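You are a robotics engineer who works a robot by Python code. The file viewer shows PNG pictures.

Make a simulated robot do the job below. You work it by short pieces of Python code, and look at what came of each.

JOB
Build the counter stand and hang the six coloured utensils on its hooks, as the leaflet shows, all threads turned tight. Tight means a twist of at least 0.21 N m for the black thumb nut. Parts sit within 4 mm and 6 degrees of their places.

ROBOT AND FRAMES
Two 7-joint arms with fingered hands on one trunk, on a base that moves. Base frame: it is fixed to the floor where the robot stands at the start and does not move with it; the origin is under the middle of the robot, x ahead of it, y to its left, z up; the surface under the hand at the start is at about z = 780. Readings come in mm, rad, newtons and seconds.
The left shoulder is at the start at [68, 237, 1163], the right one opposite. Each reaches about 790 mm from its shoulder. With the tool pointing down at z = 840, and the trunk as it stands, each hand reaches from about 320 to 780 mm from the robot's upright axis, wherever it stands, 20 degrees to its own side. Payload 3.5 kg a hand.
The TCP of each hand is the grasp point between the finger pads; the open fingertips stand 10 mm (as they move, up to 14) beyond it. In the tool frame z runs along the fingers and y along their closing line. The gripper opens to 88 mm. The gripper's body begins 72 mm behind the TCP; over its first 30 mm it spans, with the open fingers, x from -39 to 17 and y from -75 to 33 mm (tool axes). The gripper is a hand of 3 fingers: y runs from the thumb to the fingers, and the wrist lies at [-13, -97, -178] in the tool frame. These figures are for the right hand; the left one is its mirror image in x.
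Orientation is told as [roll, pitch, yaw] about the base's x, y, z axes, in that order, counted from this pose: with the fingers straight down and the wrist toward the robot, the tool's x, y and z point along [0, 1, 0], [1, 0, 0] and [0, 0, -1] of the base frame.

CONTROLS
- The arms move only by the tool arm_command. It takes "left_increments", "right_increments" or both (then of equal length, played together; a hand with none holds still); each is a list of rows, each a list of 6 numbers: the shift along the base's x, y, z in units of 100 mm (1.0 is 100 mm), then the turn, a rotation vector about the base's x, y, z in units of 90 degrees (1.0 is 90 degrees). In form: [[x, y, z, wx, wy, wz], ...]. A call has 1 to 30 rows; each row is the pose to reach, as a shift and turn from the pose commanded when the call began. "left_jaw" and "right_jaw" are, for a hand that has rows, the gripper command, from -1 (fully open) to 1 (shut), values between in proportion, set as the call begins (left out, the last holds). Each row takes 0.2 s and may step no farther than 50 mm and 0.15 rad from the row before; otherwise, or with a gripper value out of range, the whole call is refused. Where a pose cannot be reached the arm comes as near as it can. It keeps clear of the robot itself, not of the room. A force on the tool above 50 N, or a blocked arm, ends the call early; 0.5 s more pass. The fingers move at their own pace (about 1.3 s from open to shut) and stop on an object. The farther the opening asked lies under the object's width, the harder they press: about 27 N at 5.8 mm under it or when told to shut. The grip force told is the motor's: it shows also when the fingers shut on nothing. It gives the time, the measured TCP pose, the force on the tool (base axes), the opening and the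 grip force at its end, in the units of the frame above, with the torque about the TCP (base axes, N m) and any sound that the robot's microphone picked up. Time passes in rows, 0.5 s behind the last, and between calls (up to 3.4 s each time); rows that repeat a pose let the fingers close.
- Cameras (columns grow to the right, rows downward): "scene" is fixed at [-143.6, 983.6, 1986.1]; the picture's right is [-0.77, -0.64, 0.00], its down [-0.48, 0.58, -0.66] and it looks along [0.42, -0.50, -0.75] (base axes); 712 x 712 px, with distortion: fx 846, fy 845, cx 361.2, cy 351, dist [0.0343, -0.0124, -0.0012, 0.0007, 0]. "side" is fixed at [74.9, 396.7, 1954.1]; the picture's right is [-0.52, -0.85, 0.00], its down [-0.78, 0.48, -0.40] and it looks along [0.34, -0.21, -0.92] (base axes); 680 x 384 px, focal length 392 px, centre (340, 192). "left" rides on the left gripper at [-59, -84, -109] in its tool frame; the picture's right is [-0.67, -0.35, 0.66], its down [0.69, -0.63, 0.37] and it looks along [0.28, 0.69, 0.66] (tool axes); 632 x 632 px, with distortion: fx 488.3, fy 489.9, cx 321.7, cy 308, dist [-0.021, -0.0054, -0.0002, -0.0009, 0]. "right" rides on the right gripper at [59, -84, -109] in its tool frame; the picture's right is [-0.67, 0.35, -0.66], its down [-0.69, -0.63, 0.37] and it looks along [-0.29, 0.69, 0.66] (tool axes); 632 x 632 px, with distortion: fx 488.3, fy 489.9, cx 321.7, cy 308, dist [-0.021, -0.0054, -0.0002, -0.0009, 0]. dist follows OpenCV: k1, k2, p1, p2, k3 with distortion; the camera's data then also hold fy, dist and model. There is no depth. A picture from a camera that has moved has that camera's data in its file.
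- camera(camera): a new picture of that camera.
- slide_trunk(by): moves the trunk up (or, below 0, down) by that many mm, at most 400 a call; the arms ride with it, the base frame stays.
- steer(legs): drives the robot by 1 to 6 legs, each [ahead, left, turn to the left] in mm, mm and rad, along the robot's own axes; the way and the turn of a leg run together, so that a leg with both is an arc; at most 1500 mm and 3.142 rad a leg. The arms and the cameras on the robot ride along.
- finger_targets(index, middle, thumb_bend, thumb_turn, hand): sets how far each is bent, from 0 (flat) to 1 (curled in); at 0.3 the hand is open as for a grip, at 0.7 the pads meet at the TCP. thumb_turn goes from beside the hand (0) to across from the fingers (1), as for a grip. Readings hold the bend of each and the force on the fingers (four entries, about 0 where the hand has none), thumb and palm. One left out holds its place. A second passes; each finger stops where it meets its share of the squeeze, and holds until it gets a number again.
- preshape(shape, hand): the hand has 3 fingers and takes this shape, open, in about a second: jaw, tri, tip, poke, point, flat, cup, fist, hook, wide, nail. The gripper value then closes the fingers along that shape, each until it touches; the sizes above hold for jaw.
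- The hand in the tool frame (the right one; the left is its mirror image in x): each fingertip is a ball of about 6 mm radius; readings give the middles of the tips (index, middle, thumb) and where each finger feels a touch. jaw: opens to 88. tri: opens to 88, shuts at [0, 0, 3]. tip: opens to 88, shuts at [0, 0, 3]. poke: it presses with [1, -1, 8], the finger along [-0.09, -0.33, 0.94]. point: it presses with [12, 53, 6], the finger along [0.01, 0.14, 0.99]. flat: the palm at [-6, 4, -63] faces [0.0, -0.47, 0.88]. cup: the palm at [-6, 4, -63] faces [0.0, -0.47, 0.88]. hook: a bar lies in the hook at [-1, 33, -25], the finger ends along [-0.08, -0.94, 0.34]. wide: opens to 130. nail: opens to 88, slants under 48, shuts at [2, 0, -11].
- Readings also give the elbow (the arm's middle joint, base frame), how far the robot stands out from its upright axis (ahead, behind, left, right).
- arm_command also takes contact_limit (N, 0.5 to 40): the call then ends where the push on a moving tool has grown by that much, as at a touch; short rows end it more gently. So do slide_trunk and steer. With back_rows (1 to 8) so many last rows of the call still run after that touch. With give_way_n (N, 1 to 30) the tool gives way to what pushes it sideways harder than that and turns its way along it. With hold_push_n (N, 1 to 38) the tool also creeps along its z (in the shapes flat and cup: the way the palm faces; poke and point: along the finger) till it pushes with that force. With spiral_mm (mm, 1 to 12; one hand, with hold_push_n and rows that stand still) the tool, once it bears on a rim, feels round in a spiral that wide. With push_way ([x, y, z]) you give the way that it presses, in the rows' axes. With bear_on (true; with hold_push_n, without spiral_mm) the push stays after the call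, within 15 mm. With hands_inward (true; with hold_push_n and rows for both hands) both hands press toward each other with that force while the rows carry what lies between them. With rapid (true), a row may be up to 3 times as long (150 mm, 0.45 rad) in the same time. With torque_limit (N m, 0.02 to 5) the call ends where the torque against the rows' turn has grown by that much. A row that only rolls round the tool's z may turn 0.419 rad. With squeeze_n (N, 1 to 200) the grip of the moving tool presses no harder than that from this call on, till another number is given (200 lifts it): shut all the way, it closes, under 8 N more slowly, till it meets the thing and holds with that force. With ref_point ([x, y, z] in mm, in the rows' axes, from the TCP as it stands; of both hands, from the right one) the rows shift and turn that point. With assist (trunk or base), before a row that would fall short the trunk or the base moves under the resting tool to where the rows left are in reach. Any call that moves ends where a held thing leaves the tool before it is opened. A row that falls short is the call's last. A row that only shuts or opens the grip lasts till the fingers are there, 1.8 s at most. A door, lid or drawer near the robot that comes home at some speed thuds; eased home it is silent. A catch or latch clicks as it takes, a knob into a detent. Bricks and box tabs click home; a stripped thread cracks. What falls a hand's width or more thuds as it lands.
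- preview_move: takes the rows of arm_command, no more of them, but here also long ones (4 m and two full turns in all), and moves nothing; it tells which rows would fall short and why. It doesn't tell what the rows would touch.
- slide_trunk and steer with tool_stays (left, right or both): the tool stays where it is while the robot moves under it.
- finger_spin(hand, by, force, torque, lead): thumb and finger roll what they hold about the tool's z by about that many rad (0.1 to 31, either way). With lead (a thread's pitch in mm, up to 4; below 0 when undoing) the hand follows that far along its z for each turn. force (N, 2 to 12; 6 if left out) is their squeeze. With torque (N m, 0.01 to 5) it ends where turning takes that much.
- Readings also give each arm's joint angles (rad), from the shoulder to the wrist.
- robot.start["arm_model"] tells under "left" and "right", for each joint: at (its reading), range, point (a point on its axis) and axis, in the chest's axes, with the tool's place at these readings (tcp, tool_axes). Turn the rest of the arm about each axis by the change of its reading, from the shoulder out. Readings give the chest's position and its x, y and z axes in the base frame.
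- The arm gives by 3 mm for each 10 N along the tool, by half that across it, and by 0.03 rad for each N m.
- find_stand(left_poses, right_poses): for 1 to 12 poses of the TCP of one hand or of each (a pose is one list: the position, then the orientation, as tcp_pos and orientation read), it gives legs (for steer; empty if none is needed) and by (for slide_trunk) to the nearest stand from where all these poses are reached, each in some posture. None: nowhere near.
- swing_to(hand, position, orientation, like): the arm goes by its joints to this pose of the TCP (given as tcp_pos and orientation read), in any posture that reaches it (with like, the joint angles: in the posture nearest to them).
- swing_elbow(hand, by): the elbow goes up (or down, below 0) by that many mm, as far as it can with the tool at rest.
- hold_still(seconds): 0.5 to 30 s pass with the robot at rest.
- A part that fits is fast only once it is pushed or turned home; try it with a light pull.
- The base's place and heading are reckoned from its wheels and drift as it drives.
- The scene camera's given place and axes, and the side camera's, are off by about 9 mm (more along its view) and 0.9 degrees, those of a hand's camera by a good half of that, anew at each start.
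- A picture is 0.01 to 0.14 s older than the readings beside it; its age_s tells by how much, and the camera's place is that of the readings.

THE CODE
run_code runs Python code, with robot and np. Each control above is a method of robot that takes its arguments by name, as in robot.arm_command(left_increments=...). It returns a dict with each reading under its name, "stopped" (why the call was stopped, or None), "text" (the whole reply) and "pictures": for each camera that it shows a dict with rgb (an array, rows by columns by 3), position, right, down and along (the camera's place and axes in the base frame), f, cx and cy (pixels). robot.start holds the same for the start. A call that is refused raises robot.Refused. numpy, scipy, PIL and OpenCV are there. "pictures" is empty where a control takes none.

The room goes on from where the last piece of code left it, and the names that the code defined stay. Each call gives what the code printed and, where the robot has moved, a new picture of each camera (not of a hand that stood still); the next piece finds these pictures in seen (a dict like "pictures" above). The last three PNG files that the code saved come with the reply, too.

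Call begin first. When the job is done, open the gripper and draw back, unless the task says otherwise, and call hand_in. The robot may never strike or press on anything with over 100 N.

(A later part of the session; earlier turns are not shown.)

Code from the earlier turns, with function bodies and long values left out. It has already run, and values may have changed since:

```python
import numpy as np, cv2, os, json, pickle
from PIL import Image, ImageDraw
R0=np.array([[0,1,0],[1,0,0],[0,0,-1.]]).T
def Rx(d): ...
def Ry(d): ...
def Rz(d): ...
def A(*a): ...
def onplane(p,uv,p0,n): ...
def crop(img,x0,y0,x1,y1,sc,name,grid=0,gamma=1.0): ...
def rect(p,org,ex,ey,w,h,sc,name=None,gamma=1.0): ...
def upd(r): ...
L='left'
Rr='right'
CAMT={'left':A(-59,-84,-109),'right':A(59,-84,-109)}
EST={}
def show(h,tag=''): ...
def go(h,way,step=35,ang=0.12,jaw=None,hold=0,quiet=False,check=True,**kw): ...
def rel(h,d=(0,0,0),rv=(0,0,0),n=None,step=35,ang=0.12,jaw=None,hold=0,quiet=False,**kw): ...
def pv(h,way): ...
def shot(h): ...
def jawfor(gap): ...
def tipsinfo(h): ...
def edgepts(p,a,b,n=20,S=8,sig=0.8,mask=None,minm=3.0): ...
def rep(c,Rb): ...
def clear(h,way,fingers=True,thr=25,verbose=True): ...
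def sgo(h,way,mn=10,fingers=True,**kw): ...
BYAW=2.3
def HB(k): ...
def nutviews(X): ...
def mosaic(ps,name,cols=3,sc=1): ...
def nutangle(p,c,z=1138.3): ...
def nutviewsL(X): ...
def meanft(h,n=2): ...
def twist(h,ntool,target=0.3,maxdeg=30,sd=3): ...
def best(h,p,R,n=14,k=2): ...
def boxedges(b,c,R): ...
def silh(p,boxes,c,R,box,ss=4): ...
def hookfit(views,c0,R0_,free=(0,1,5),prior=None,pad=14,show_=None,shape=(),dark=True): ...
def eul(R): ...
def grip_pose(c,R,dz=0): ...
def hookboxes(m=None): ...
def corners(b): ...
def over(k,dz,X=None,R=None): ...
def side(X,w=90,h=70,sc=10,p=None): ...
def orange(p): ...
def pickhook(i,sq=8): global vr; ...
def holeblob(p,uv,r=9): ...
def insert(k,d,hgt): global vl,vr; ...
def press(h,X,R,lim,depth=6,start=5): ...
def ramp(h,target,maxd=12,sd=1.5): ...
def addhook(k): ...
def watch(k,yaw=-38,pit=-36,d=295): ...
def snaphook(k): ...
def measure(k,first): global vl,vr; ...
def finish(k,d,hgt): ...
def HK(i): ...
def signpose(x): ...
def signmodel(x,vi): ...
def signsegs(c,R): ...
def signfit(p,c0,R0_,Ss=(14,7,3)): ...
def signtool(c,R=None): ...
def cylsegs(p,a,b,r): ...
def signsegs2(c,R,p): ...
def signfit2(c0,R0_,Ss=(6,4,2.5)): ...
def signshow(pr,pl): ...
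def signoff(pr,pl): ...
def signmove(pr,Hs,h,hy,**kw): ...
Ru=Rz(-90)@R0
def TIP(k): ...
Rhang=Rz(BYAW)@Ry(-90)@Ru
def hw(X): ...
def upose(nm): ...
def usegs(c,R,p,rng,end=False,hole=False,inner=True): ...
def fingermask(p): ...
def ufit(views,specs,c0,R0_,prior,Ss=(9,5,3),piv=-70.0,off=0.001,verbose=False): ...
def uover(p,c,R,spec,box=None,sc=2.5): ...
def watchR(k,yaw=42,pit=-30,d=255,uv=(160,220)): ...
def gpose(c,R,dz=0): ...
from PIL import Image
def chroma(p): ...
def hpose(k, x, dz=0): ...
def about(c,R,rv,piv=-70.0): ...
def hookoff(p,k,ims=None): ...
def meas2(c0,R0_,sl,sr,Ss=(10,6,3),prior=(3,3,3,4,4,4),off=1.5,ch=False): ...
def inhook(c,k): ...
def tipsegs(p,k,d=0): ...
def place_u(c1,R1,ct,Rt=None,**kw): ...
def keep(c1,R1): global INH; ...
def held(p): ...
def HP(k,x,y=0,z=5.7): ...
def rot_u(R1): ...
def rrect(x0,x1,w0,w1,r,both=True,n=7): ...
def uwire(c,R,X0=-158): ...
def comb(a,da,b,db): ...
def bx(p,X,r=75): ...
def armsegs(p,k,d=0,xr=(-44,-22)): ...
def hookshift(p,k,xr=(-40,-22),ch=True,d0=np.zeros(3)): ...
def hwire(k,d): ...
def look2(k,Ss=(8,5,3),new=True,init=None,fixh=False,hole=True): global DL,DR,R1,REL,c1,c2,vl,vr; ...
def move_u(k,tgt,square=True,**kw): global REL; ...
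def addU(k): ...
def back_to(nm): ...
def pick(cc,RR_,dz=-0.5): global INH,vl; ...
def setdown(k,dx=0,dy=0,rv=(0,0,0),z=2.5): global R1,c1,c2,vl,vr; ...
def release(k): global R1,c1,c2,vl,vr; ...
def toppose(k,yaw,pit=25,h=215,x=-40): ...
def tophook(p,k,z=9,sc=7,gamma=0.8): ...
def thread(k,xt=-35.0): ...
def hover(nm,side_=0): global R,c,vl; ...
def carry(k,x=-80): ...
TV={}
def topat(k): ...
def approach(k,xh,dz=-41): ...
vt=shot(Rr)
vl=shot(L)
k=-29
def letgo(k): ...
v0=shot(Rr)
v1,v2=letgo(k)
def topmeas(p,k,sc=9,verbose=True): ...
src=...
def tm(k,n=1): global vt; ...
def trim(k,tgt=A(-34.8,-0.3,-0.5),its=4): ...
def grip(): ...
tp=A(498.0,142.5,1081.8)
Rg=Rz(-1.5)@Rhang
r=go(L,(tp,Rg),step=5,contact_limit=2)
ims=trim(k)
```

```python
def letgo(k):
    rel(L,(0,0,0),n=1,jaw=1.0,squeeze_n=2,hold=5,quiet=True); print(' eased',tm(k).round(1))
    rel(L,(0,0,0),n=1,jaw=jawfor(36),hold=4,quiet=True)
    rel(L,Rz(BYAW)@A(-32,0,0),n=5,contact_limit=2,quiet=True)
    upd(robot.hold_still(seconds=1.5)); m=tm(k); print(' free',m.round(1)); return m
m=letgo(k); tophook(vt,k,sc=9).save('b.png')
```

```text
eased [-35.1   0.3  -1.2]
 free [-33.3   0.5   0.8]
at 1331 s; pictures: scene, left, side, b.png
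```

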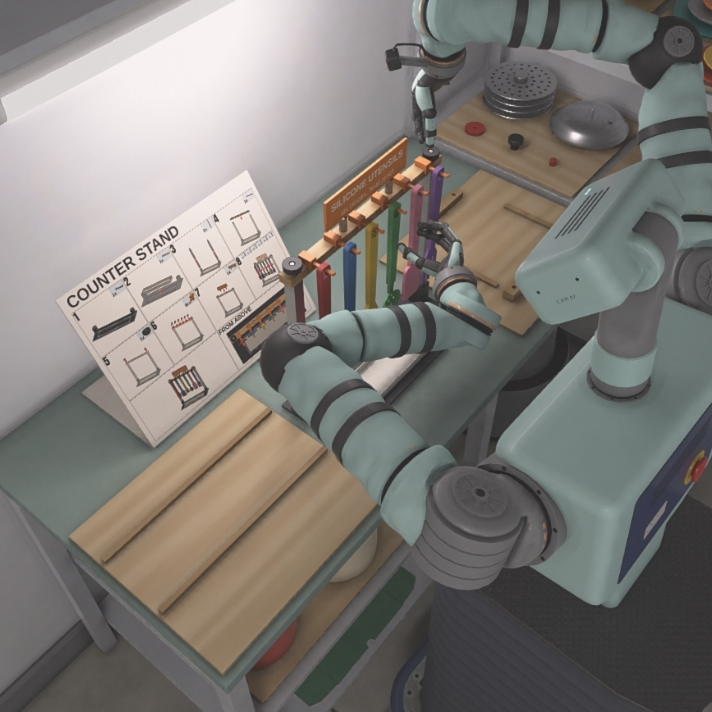

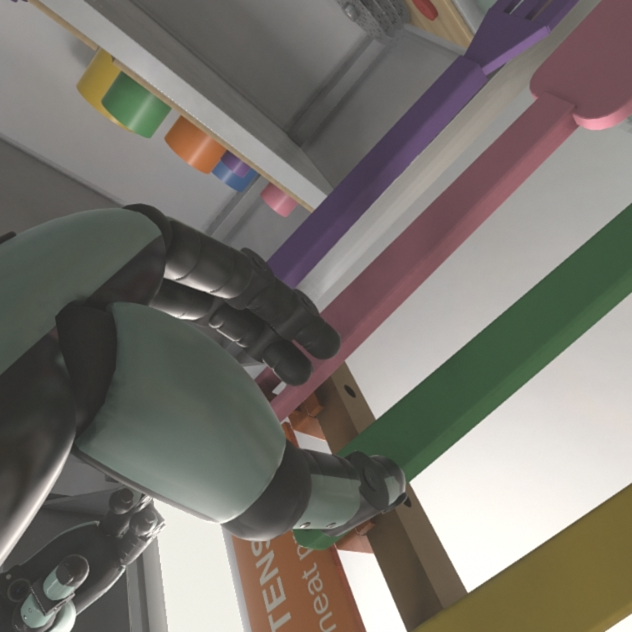

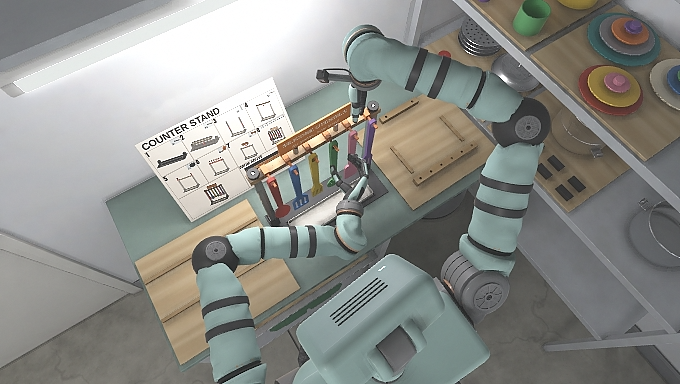

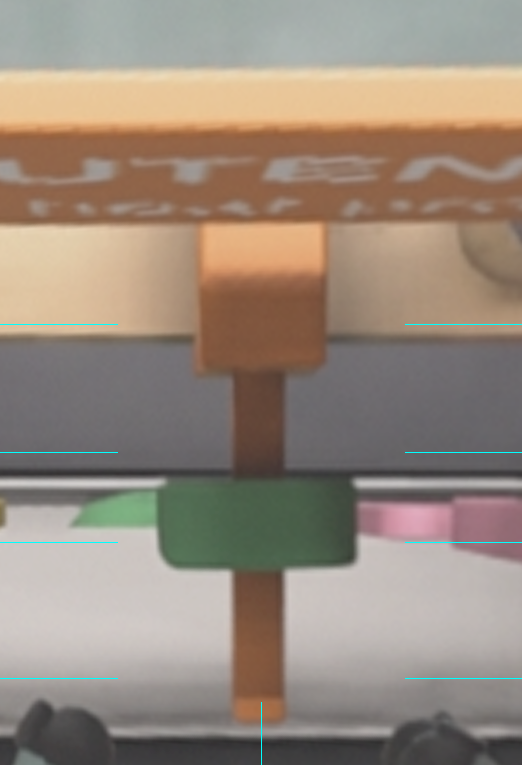

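```python
def adjust(k,tgt=A(-35.5,-0.3,-0.8)):
    topat(k); m=tm(k); print('start',m.round(1))
    DLk=A(-1.5,-0.9,-0.8)
    tp=HP(k,m[0]-2.6-3.6,m[1],-41)+DLk; pre=tp+Rz(BYAW)@A(-30,0,0); p0=EST[L][0]; Rg=Rz(-1)@Rhang
    sgo(L,[(A(448,p0[1],1078),Rg),(A(448,pre[1],1078),Rg),(pre,Rg)],mn=10,quiet=True)
    r=go(L,(tp,Rg),step=5,contact_limit=2); assert not r['stopped']
    im0=tophook(shot(Rr),k,sc=6)
    grip(); ims=trim(k,tgt)
    m=letgo(k); mosaic([im0]+ims+[tophook(vt,k,sc=6)],'b.png',5)
adjust(29)
```

```text
start [-35.4   2.7   0.8]
   clear left {'u29': (24, 'tip', [464.0, 204.0, 1082.0])}
 L t 1335.7 p [ 492.6  205.  1082. ] est [ 493.3  205.2 1081.8] o [ 90.1   0.  -88.7] F [-0.1  0.  -0.2] T [ 0.01  0.   -0.03] gap 33.6 gf 0.0 el [ 372.  562. 1194.] 
   tips [[-4.4, 13.6, 3.8], [8.0, 15.3, 4.1], [-0.3, -14.0, 2.9]] ff [6.3, 2.0, 0.0, 0.1, 8.3, 0.0] bend [0.62, 0.62, 0.65, 1.0]
 resting [-35.1   1.3  -0.6]
   lifted [-34.6   1.1  -0.4]
   lifted [-36.5   1.3  -1.4]
 resting [-35.6  -1.4  -0.9]
   lifted [-35.8  -0.9  -0.8]
   lifted [-35.6  -0.8  -0.8]
 resting [-35.   -0.6  -0.8]
 eased [-34.8  -0.6   0.5]
 free [-34.8  -0.1   0.5]
at 1351 s; pictures: scene, right, left, side, b.png
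```

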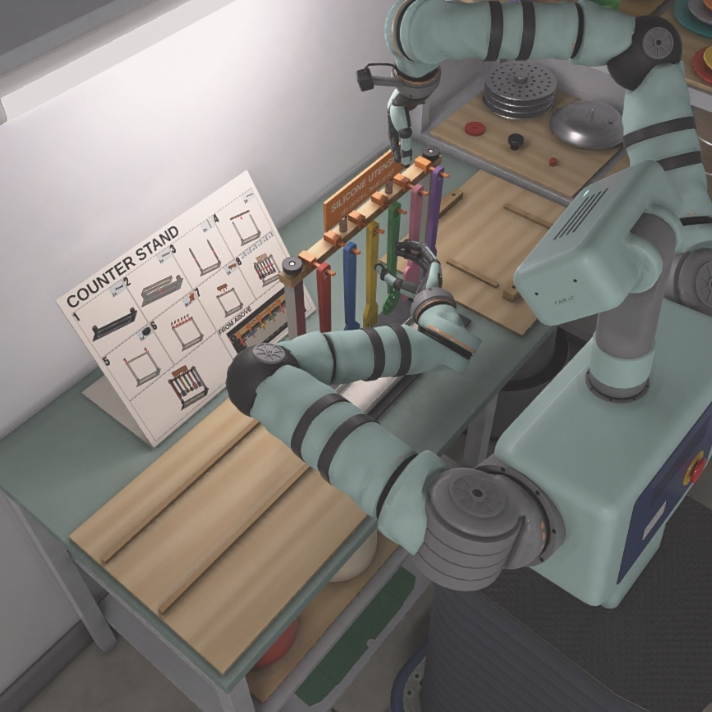

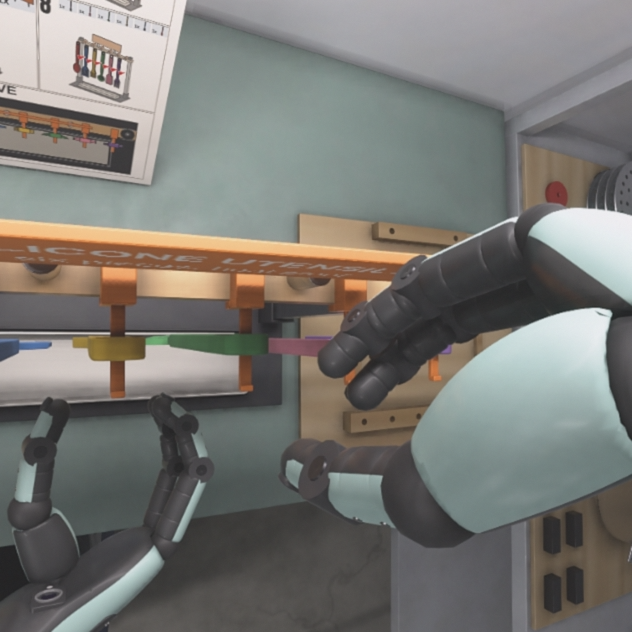

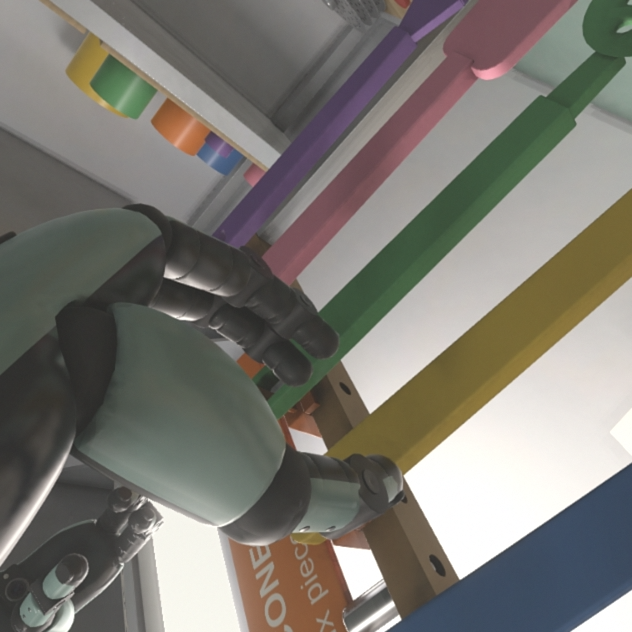

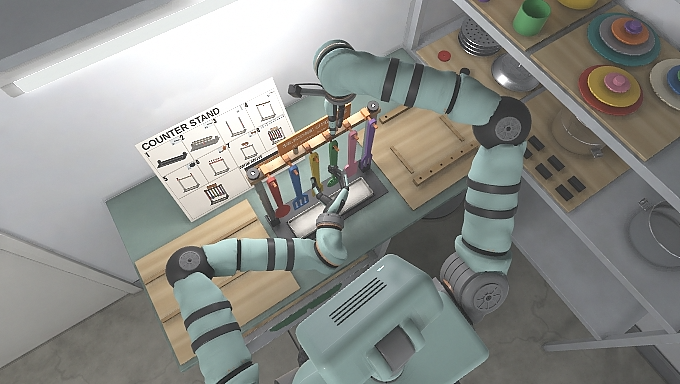

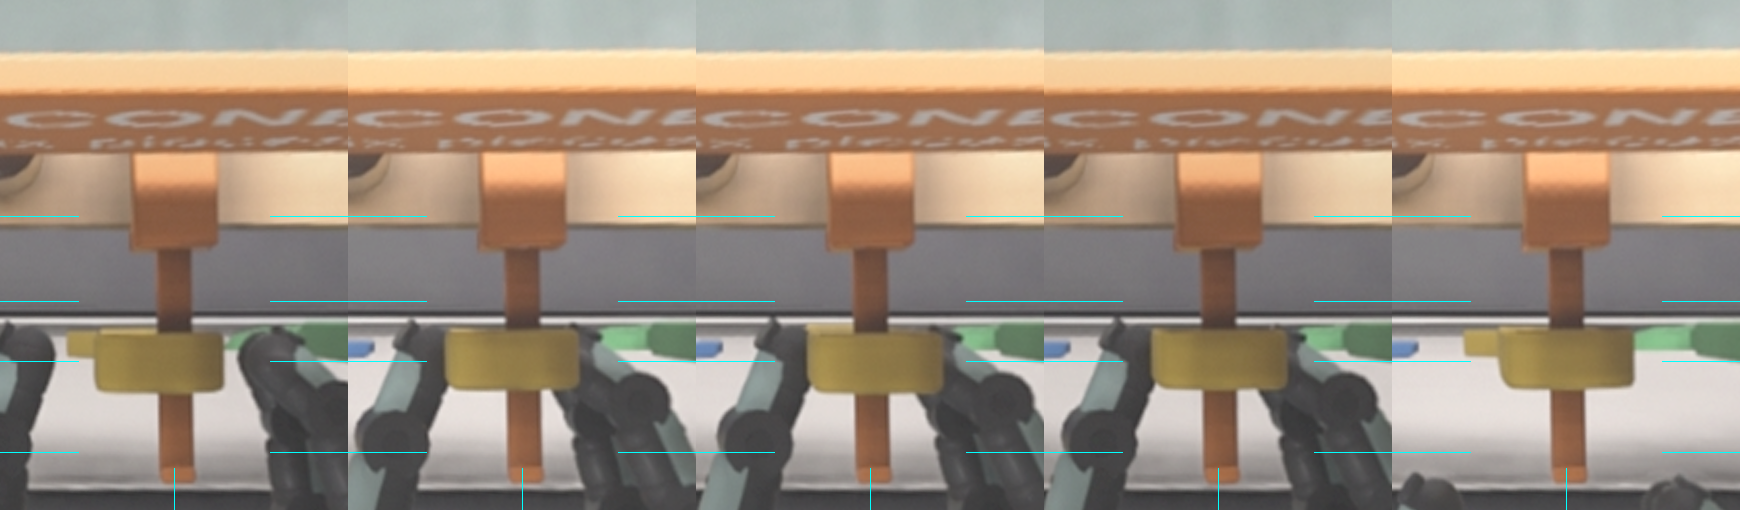

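```python
adjust(87,A(-35.1,-0.3,-0.8))
```

```text
start [-37.2   0.7   0.1]
 L t 1354.2 p [ 489.5  261.9 1083.3] est [ 489.5  261.3 1082.2] o [ 90.1  -0.1 -88.6] F [-0.5  0.5 -0.6] T [0.02 0.02 0.01] gap 36.7 gf 0.1 el [ 362.  618. 1196.] 
   tips [[-5.1, 11.1, 2.6], [10.4, 11.9, 2.7], [0.1, -17.5, 1.7]] ff [4.2, 2.9, 0.0, 0.0, 6.8, 0.1] bend [0.65, 0.64, 0.6, 1.0]
 resting [-37.4   2.7   0.5]
   lifted [-36.7   2.5   0.3]
   lifted [-35.9   1.3   0.1]
 resting [-35.3   0.2  -1.6]
 eased [-35.2   0.1  -1.2]
 free [-35.1   0.5  -1.8]
at 1366 s; pictures: scene, right, left, side, b.png
```

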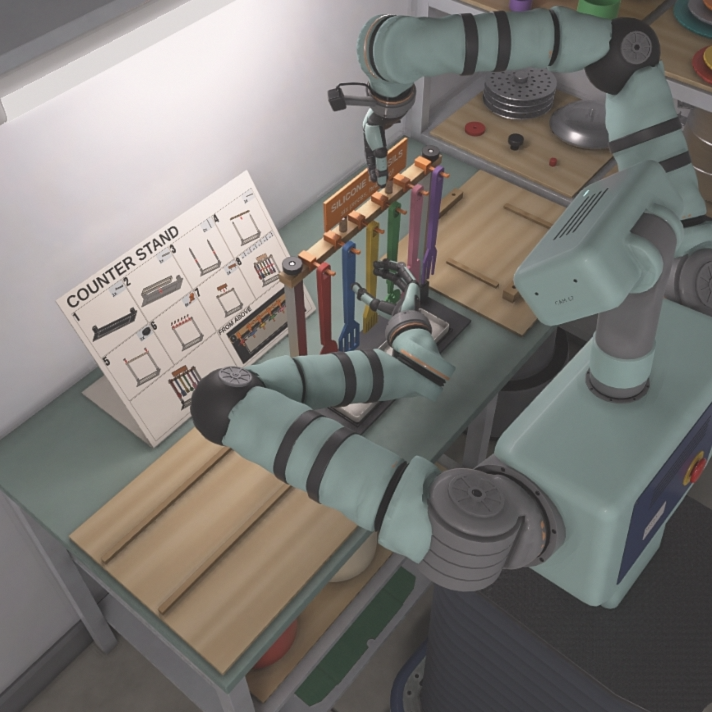

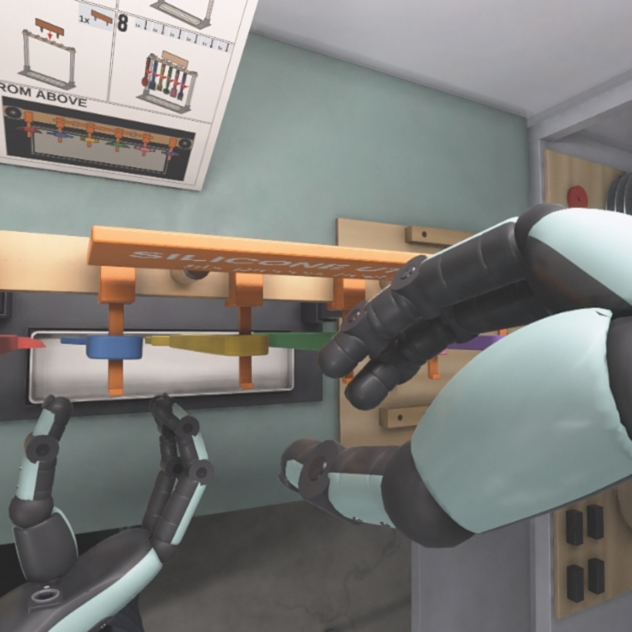

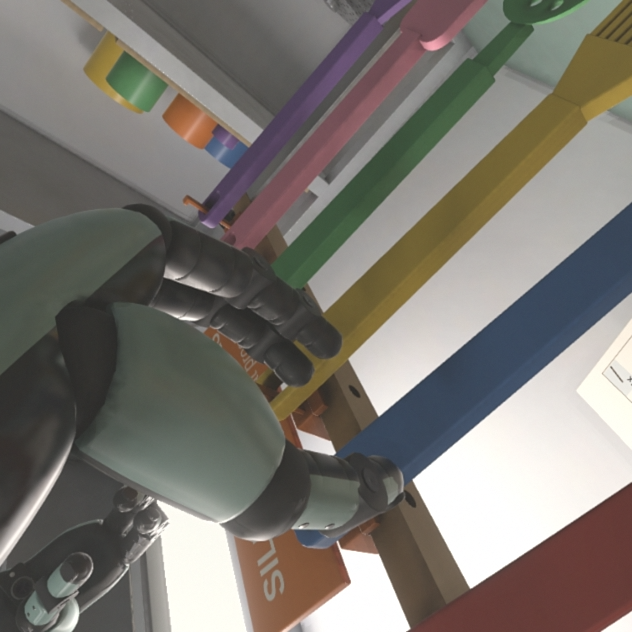

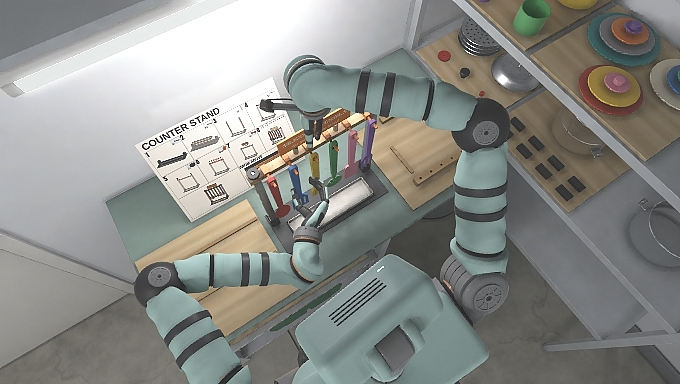

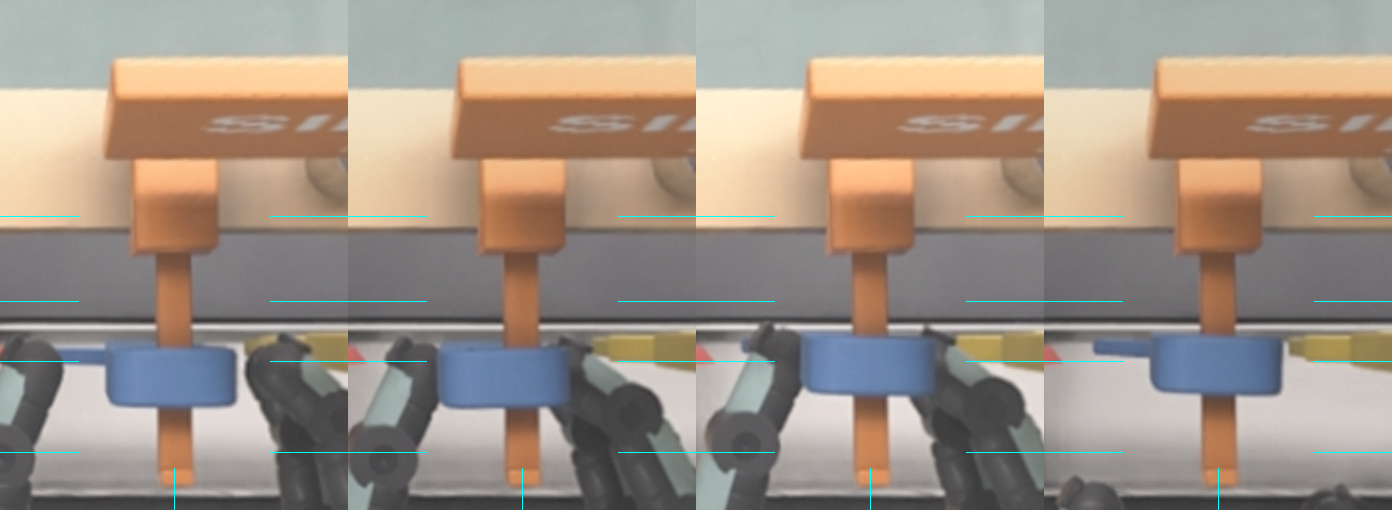

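```python
Rw=Rx(-45)@Ru; pw=A(526,740,975)-Rw@CAMT[L]; print(pw)
w=[(A(445,262,1070),Rhang),(A(440,340,1030),Rhang),(A(455,410,1005),Rhang),(A(490,480,990),Rhang),(A(530,570,980),Ry(-45)@Ru),(pw,Rw)]
print(pv(L,w)); sgo(L,w,mn=15)
vl=shot(L); crop(vl,0,0,632,632,2,'b.png',grid=50)
```

```text
[585.    603.528 957.322]
left hand would fall short: row 21 (row 21: the arm is stretched; short by 5.0 mm and 0.07 rad; the last pose is in reach with the trunk moved by -100.0 mm; with assist the robot looks for a place from which the rows are in reach)
left fingertips at the last pose, as now bent (base frame): [[580.0, 584.0, 971.0], [594.0, 584.0, 971.0], [585.0, 619.0, 937.0]]
PREVIEW: left hand would fall short: row 27 (row 27: the arm is stretched; short by 5.0 mm and 0.052 rad; the last pose is in reach with the trunk moved by -100.0 mm; with assist the robot looks for a place from which the rows are in reach)
left fingertips at the last pose, as now bent (base frame): [[580.0, 584.0, 971.0], [594.0, 584.0, 971.0], [585.0, 619.0, 937.0]]
Traceback (most recent call last):
  File "code263", line 3, in <module>
    print(pv(L,w)); sgo(L,w,mn=15)
                    ~~~^^^^^^^^^^^
RuntimeError: not in reach
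at 1366 s; pictures: scene, side
```

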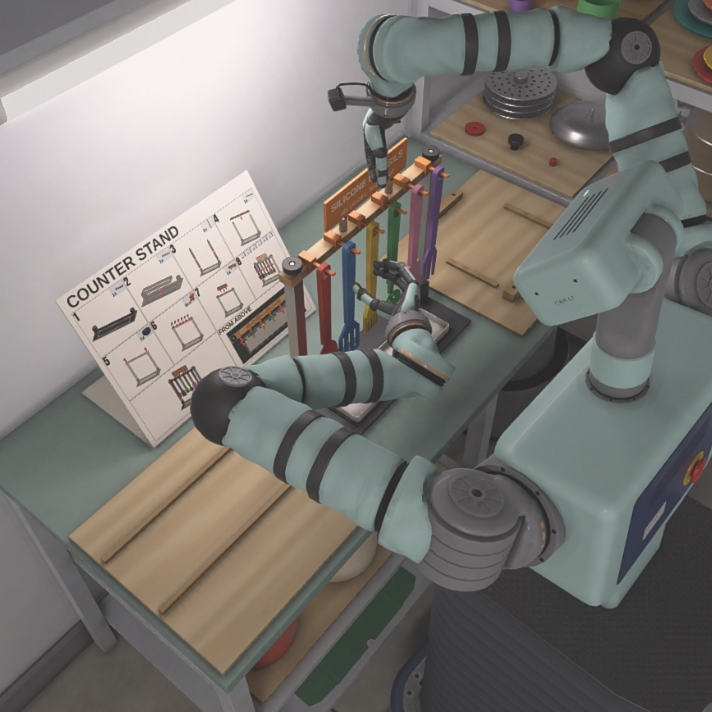

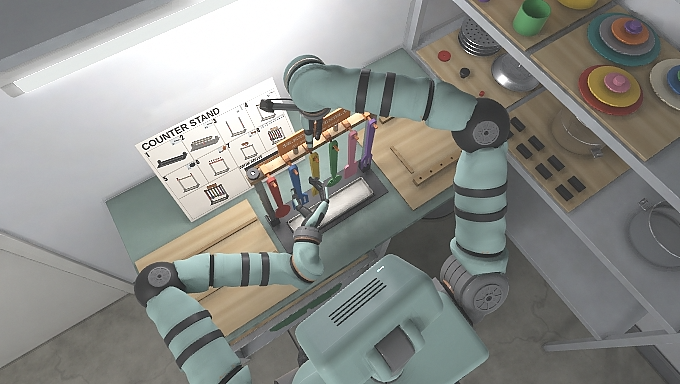

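```python
for yaw,tilt,cy in[(12,-42,715),(20,-42,700),(25,-40,690)]:
    Rw=Rz(yaw)@Rx(tilt)@Ru; pw=A(522,cy,975)-Rw@CAMT[L]
    w=[(A(445,262,1070),Rhang),(A(440,340,1030),Rhang),(A(455,410,1005),Rhang),(A(490,480,990),Rhang),(A(530,560,980),Ry(-45)@Ru),(pw,Rw)]
    t=pv(L,w); print(yaw,pw.round(),t[:120],clear(L,w))
    if t.startswith('every'): break
sgo(L,w,mn=15)
vl=shot(L); crop(vl,0,0,632,632,2,'b.png',grid=50)
```

```text
12 [608. 595. 950.] every row is in reach
left fingertips at the last pose, as now bent (base frame): [[607.0, 574.0, 963.0], [620.0, 577.0, 34
 L t 1372.6 p [608.1 594.6 949.4] est [607.9 594.8 950. ] o [  0.  -42.2 -78.2] F [ 0.1  0.  -0.1] T [ 0.01  0.01 -0.05] gap 34.5 gf 0.1 el [ 312.  727. 1114.]
at 1373 s; pictures: scene, left, side, b.png
```

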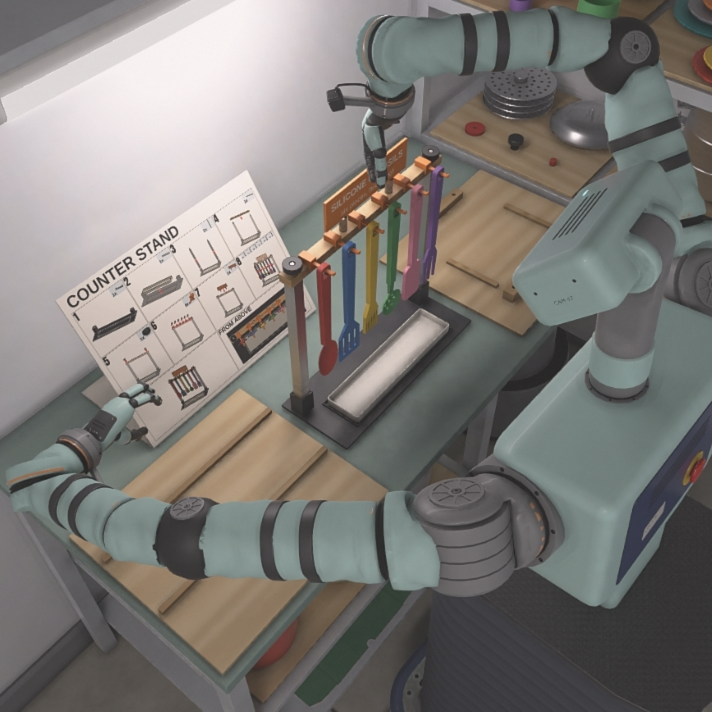

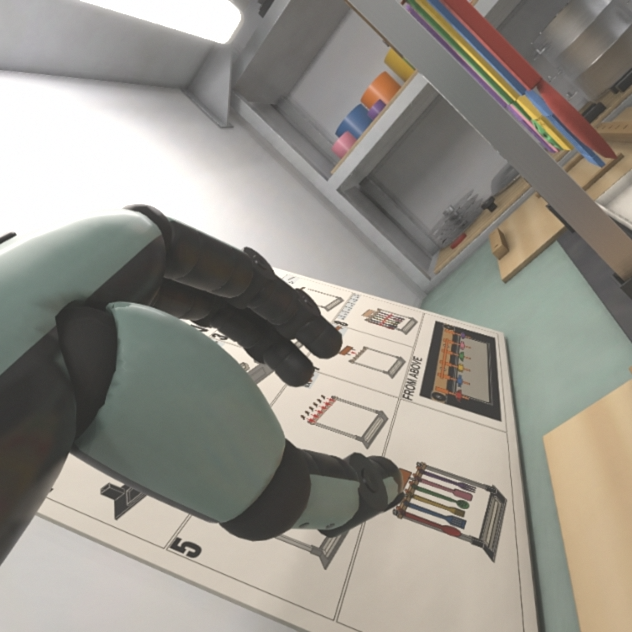

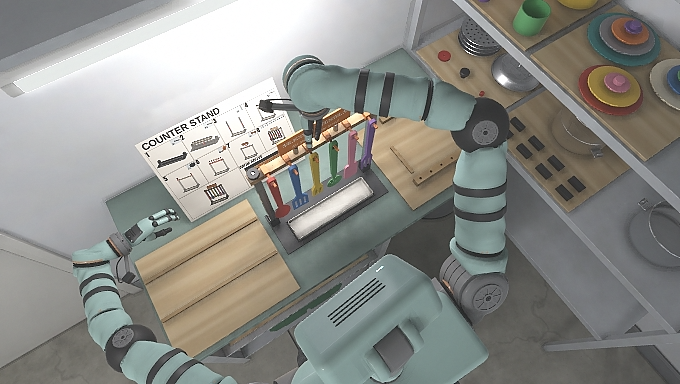

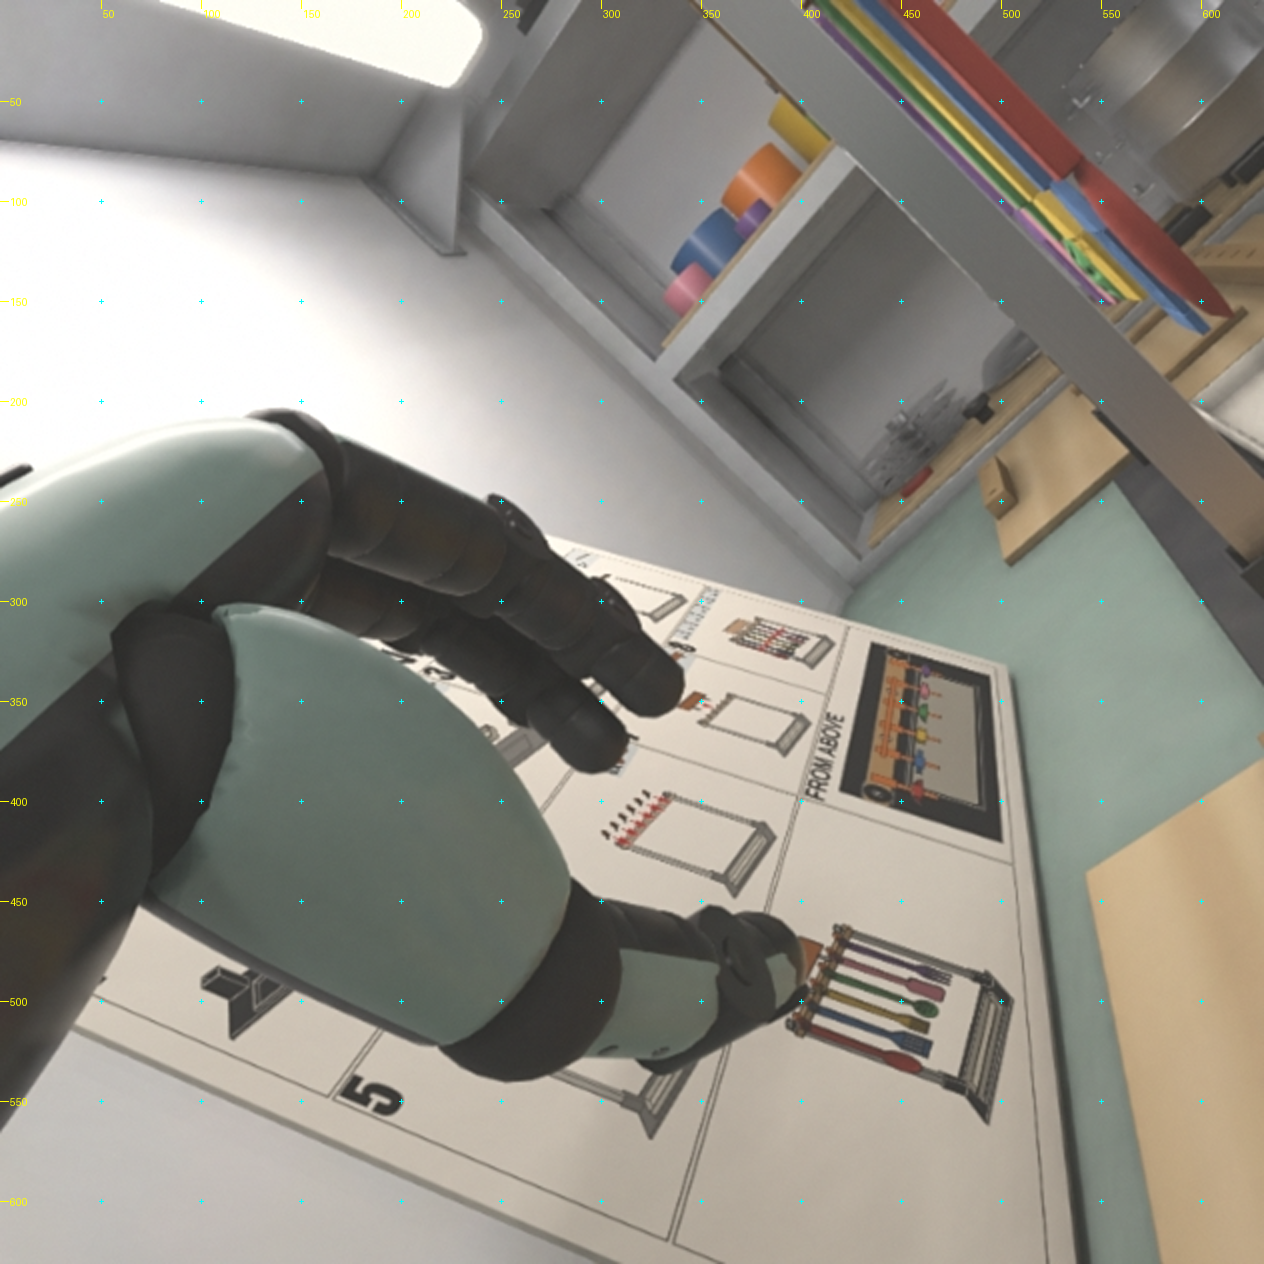

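```python
sc=3
o=rect(vl,A(700,359,1140),A(-1,0,0),A(0,0,-1),260,350,sc,gamma=0.8)
im=Image.fromarray(o); d=ImageDraw.Draw(im)
for x in range(450,700,20): d.text(((700-x)*sc,2),str(x),fill=(255,255,0)); d.line([(700-x)*sc,12,(700-x)*sc,22],fill=(255,255,0))
for z in range(800,1140,40): d.text((2,(1140-z)*sc),str(z),fill=(255,255,0))
im.save('b.png')
```

```text
at 1373 s; pictures: b.png
```

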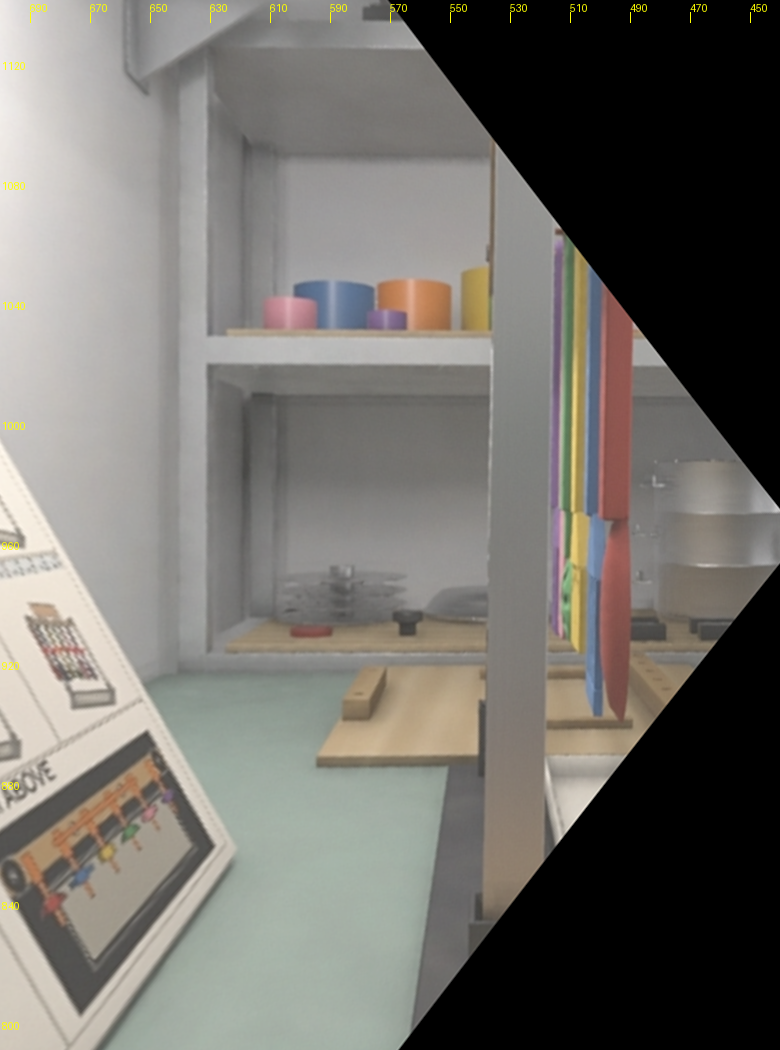

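```python
def slope(p,a,b,n=40,S=3,horiz=False):
    q=dict(p); q.pop('_g',None); e=edgepts(q,a,b,n,S,minm=2.0)
    X=np.array([onplane(p,u,a,A(0,1,0)) for t,u,m in e]); w=np.ones(len(X),bool)
    i,j=(0,2) if horiz else (2,0)
    for _ in range(4):
        pf=np.polyfit(X[w,i],X[w,j],1); r=X[:,j]-np.polyval(pf,X[:,i]); w=np.abs(r)<max(0.15,2*np.std(r[w]))
    return round(float(np.degrees(np.arctan(pf[0]))),2),int(w.sum()),round(float(np.std(r[w])),2),np.polyval(pf,[a[i],b[i]]).round(1)
print('shelf upright',slope(vl,A(630.5,359,1120),A(631.2,359,932)))
print('shelf beam',slope(vl,A(625,359,1018.3),A(540,359,1018.3),horiz=True))
print('shelf beam2',slope(vl,A(625,359,1027.8),A(540,359,1027.8),horiz=True))
print('post back',slope(vl,A(535.2,359,1085),A(538.8,359,848)))
print('post front',slope(vl,A(515.6,359,1055),A(518.2,359,858)))
print('red front',slope(vl,A(489,359,1030),A(490.3,359,972)))
```

```text
shelf upright (-0.1, 37, 0.07, array([630.8, 631.2]))
shelf beam (0.25, 40, 0.03, array([1018.7, 1018.4]))
shelf beam2 (0.41, 40, 0.05, array([1027.8, 1027.2]))
post back (-0.96, 38, 0.33, array([535.1, 539. ]))
post front (-1.25, 36, 0.41, array([514.8, 519.1]))
red front (-1.07, 38, 0.12, array([489. , 490.1]))
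at 1373 s; pictures: none, as the robot has not moved
```

```python
sgo(L,[(A(530,560,980),Ry(-45)@Ru),(A(490,480,990),Rhang),(A(455,410,1005),Rhang),(A(440,340,1040),Rhang),(A(445,200,1075),Rhang)],mn=15,quiet=True)
adjust(-87,A(-35.3,-0.3,-0.3))
```

```text
start [-36.5   1.7  -1.3]
   clear left {'u-87': (24, 'tip', [467.0, 87.0, 1082.0])}
 L t 1383.9 p [ 496.9   87.9 1081.4] est [ 497.    88.2 1081.7] o [ 90.1   0.3 -88.8] F [ 0.6 -0.4 -0.1] T [0.01 0.   0.  ] gap 34.5 gf 0.0 el [ 355.  455. 1178.] 
   tips [[-5.7, 12.9, 4.4], [9.0, 13.7, 3.4], [0.1, -15.3, 2.4]] ff [4.6, 2.2, 0.0, 0.1, 6.9, 0.0] bend [0.63, 0.63, 0.63, 1.0]
 resting [-37.1   1.6  -0.2]
   lifted [-37.3   0.9  -0.5]
   lifted [-37.    0.1  -0.4]
 resting [-34.5  -0.7  -0.7]
 eased [-34.   -0.7  -1.4]
 free [-34.   -0.1  -1.5]
at 1396 s; pictures: scene, right, left, side, b.png
```

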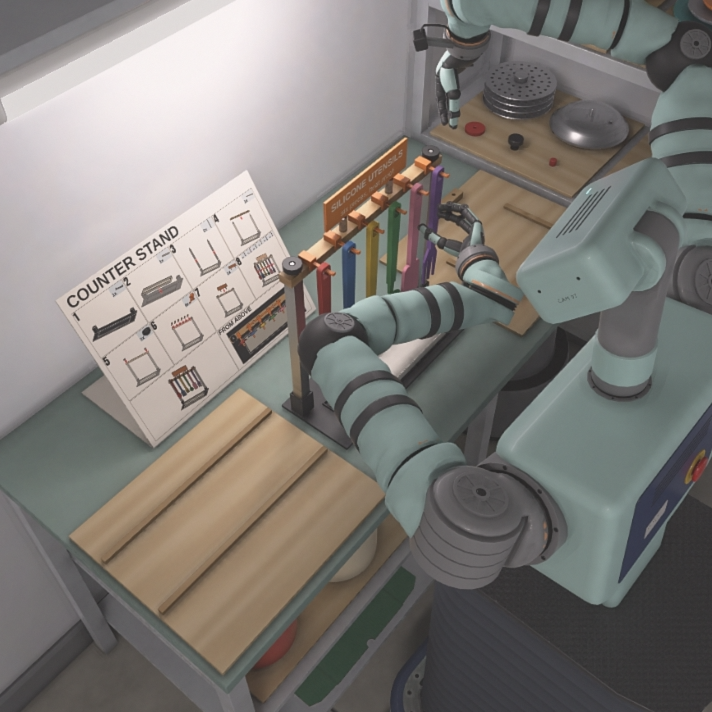

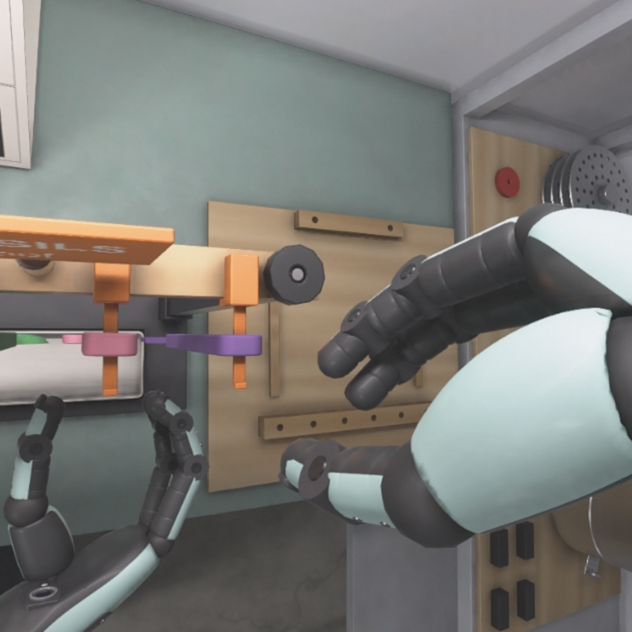

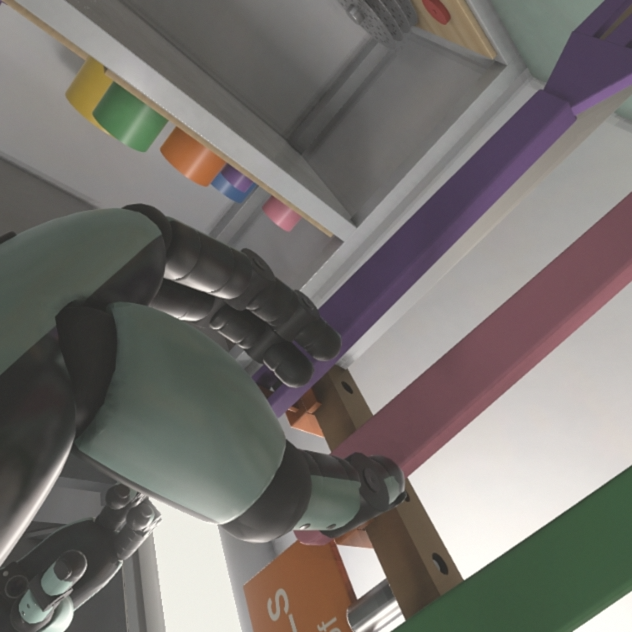

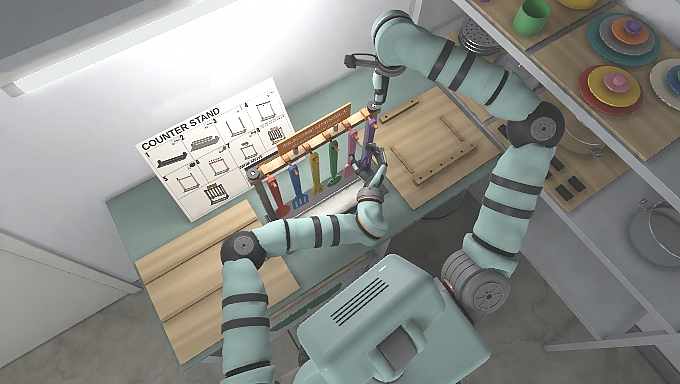

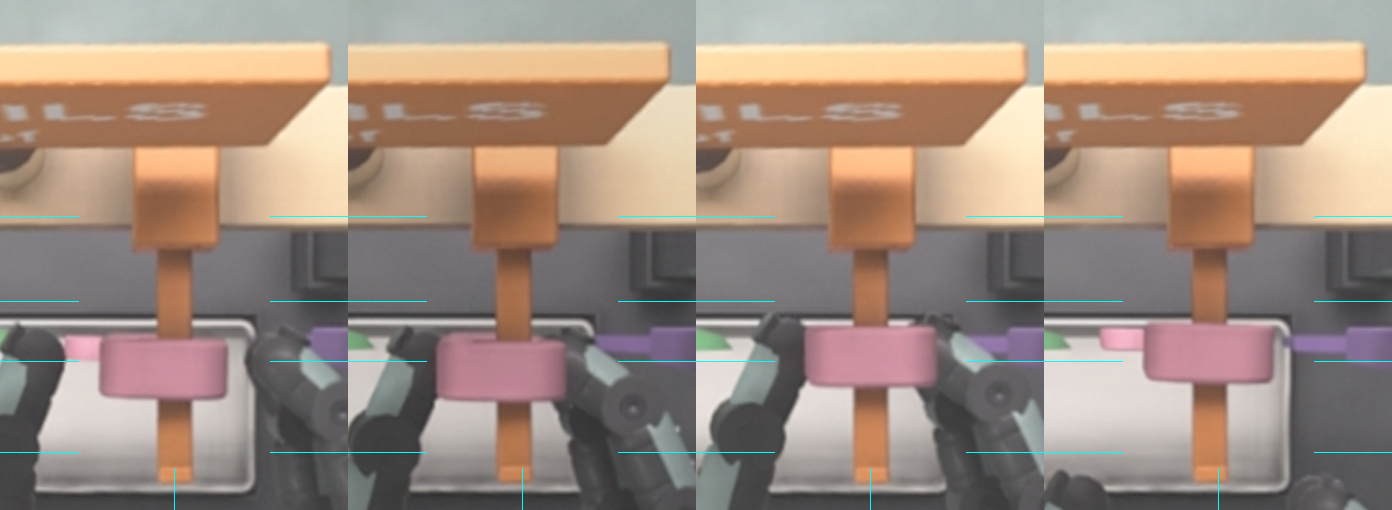

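```python
Rn=Rz(BYAW)@R0
pl=HP(177,8,0,-4.5); pr=HP(-177,8,0,-4.5); print(pl,pr)
wl=[(A(445,90,1078),Rhang),(A(440,340,1050),Rhang),(A(450,420,1060),Rhang),(A(470,450,1150),Ry(-45)@Ru),(A(490,430,1200),Rz(45)@Ru),(A(510,390,1205),Rn),(pl+A(0,0,65),Rn)]
wr=[(A(480,-10,1240),Rz(-20)@Ry(12)@R0),(pr+A(0,0,75),Rn)]
print(pv(L,wl),clear(L,wl)); print(pv(Rr,wr),clear(Rr,wr))
```

```text
[ 538.69   353.278 1119.1  ] [ 552.897   -0.436 1119.1  ]
   clear left {'postL': (23, 'tip', [539.0, 353.0, 1184.0])}
left hand would fall short: row 10, 11, 12, 13, 14, 15, 16, 17, 18, 19 (row 10: joint 3, 4 at its end (1 is at the shoulder); short by 17.0 mm and 0.14 rad; another posture of the arm reaches the last pose; with assist the robot looks for a place from which the rows are in reach)
left fingertips at the last pose, as now bent (base frame): [[562.0, 350.0, 1180.0], [561.0, 364.0, 1180.0], [513.0, 352.0, 1181.0]] 23
every row is in reach
right fingertips at the last pose, as now bent (base frame): [[570.0, 5.0, 1192.0], [571.0, -10.0, 1192.0], [537.0, -1.0, 1193.0]] 31
at 1396 s; pictures: scene, side
```

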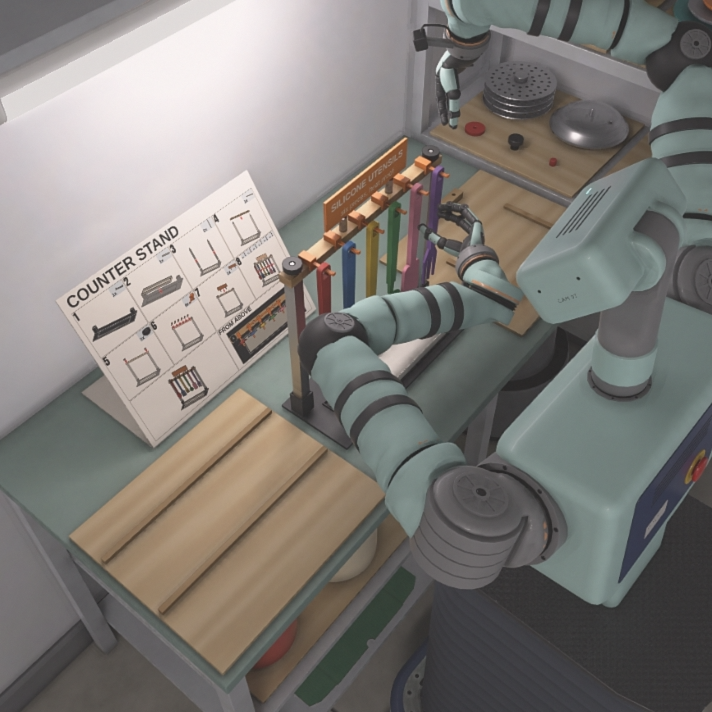

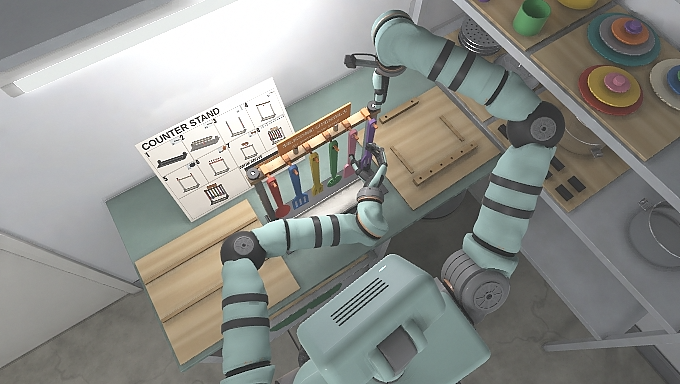

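```python
wl=[(A(445,90,1078),Rhang),(A(440,340,1035),Rhang),(A(455,410,1005),Rhang),(A(490,480,1000),Rhang),(A(520,510,1030),Ry(-45)@Ru),(A(530,510,1060),Ru),(A(540,490,1130),Rz(45)@Ru),(A(540,450,1190),Rn),(pl+A(0,0,65),Rn)]
t=pv(L,wl); print(t,clear(L,wl))
if t.startswith('every'):
    sgo(L,wl,mn=15); sgo(Rr,wr,mn=15)
    rel(L,(0,0,0),n=1,jaw=jawfor(60),hold=3,squeeze_n=10); tipsinfo(L)
    rel(Rr,(0,0,0),n=1,jaw=jawfor(60),hold=3); tipsinfo(Rr)
```

```text
clear left {'postL': (23, 'tip', [539.0, 353.0, 1184.0])}
every row is in reach
left fingertips at the last pose, as now bent (base frame): [[562.0, 350.0, 1180.0], [561.0, 364.0, 1180.0], [513.0, 352.0, 1181.0]] 23
   clear left {'postL': (23, 'tip', [539.0, 353.0, 1184.0])}
 L t 1407.0 p [ 538.9  466.5 1169.4] est [ 538.9  466.5 1169.4] o [  0.2   0.9 -14.7] F [ 0.3  0.5 -0.5] T [ 0.02  0.06 -0.01] gap 34.3 gf 0.1 el [ 336.  697. 1172.] 
   | left hand out of reach, approached as far as the arm can: row 11 (row 11: joint 5, 7 at its end (1 is at the shoulder); short by 6.0 mm and 0.07 rad)
 R t 1409.8 p [ 553.6   -0.1 1194.2] est [ 553.1   -0.4 1194.1] o [ 0.2 -0.1  2.4] F [-1.5 -0.1  0.3] T [0.   0.01 0.02] gap 22.7 gf 0.1 el [ 204. -145. 1319.] 
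 L t 1411.1 p [ 538.9  466.4 1169.9] est [ 538.9  466.5 1169.5] o [  0.2   0.9 -14.8] F [ 0.5 -1.3  0.9] T [-0.02 -0.05  0.01] gap 62.8 gf 0.1 el [ 334.  698. 1175.] 
   tips [[-5.5, 35.7, 3.9], [8.9, 36.2, 3.3], [0.2, -36.3, 3.8]] ff [0.1, 0.0, 0.0, 0.1, 0.0, 0.1] bend [0.43, 0.42, 0.41, 0.99]
 R t 1412.7 p [ 553.4   -0.1 1194.3] est [ 553.2   -0.3 1194.2] o [ 0.2 -0.1  2.4] F [1.3 0.5 0.4] T [-0.01 -0.01 -0.01] gap 58.4 gf 0.0 el [ 204. -145. 1319.] 
   tips [[5.3, 36.4, 3.1], [-10.1, 36.4, 3.0], [0.1, -36.5, 1.8]] ff [0.0, 0.0, 0.0, 0.0, 0.0, 0.0] bend [0.43, 0.42, 0.44, 0.99]
at 1413 s; pictures: scene, right, left, side
```

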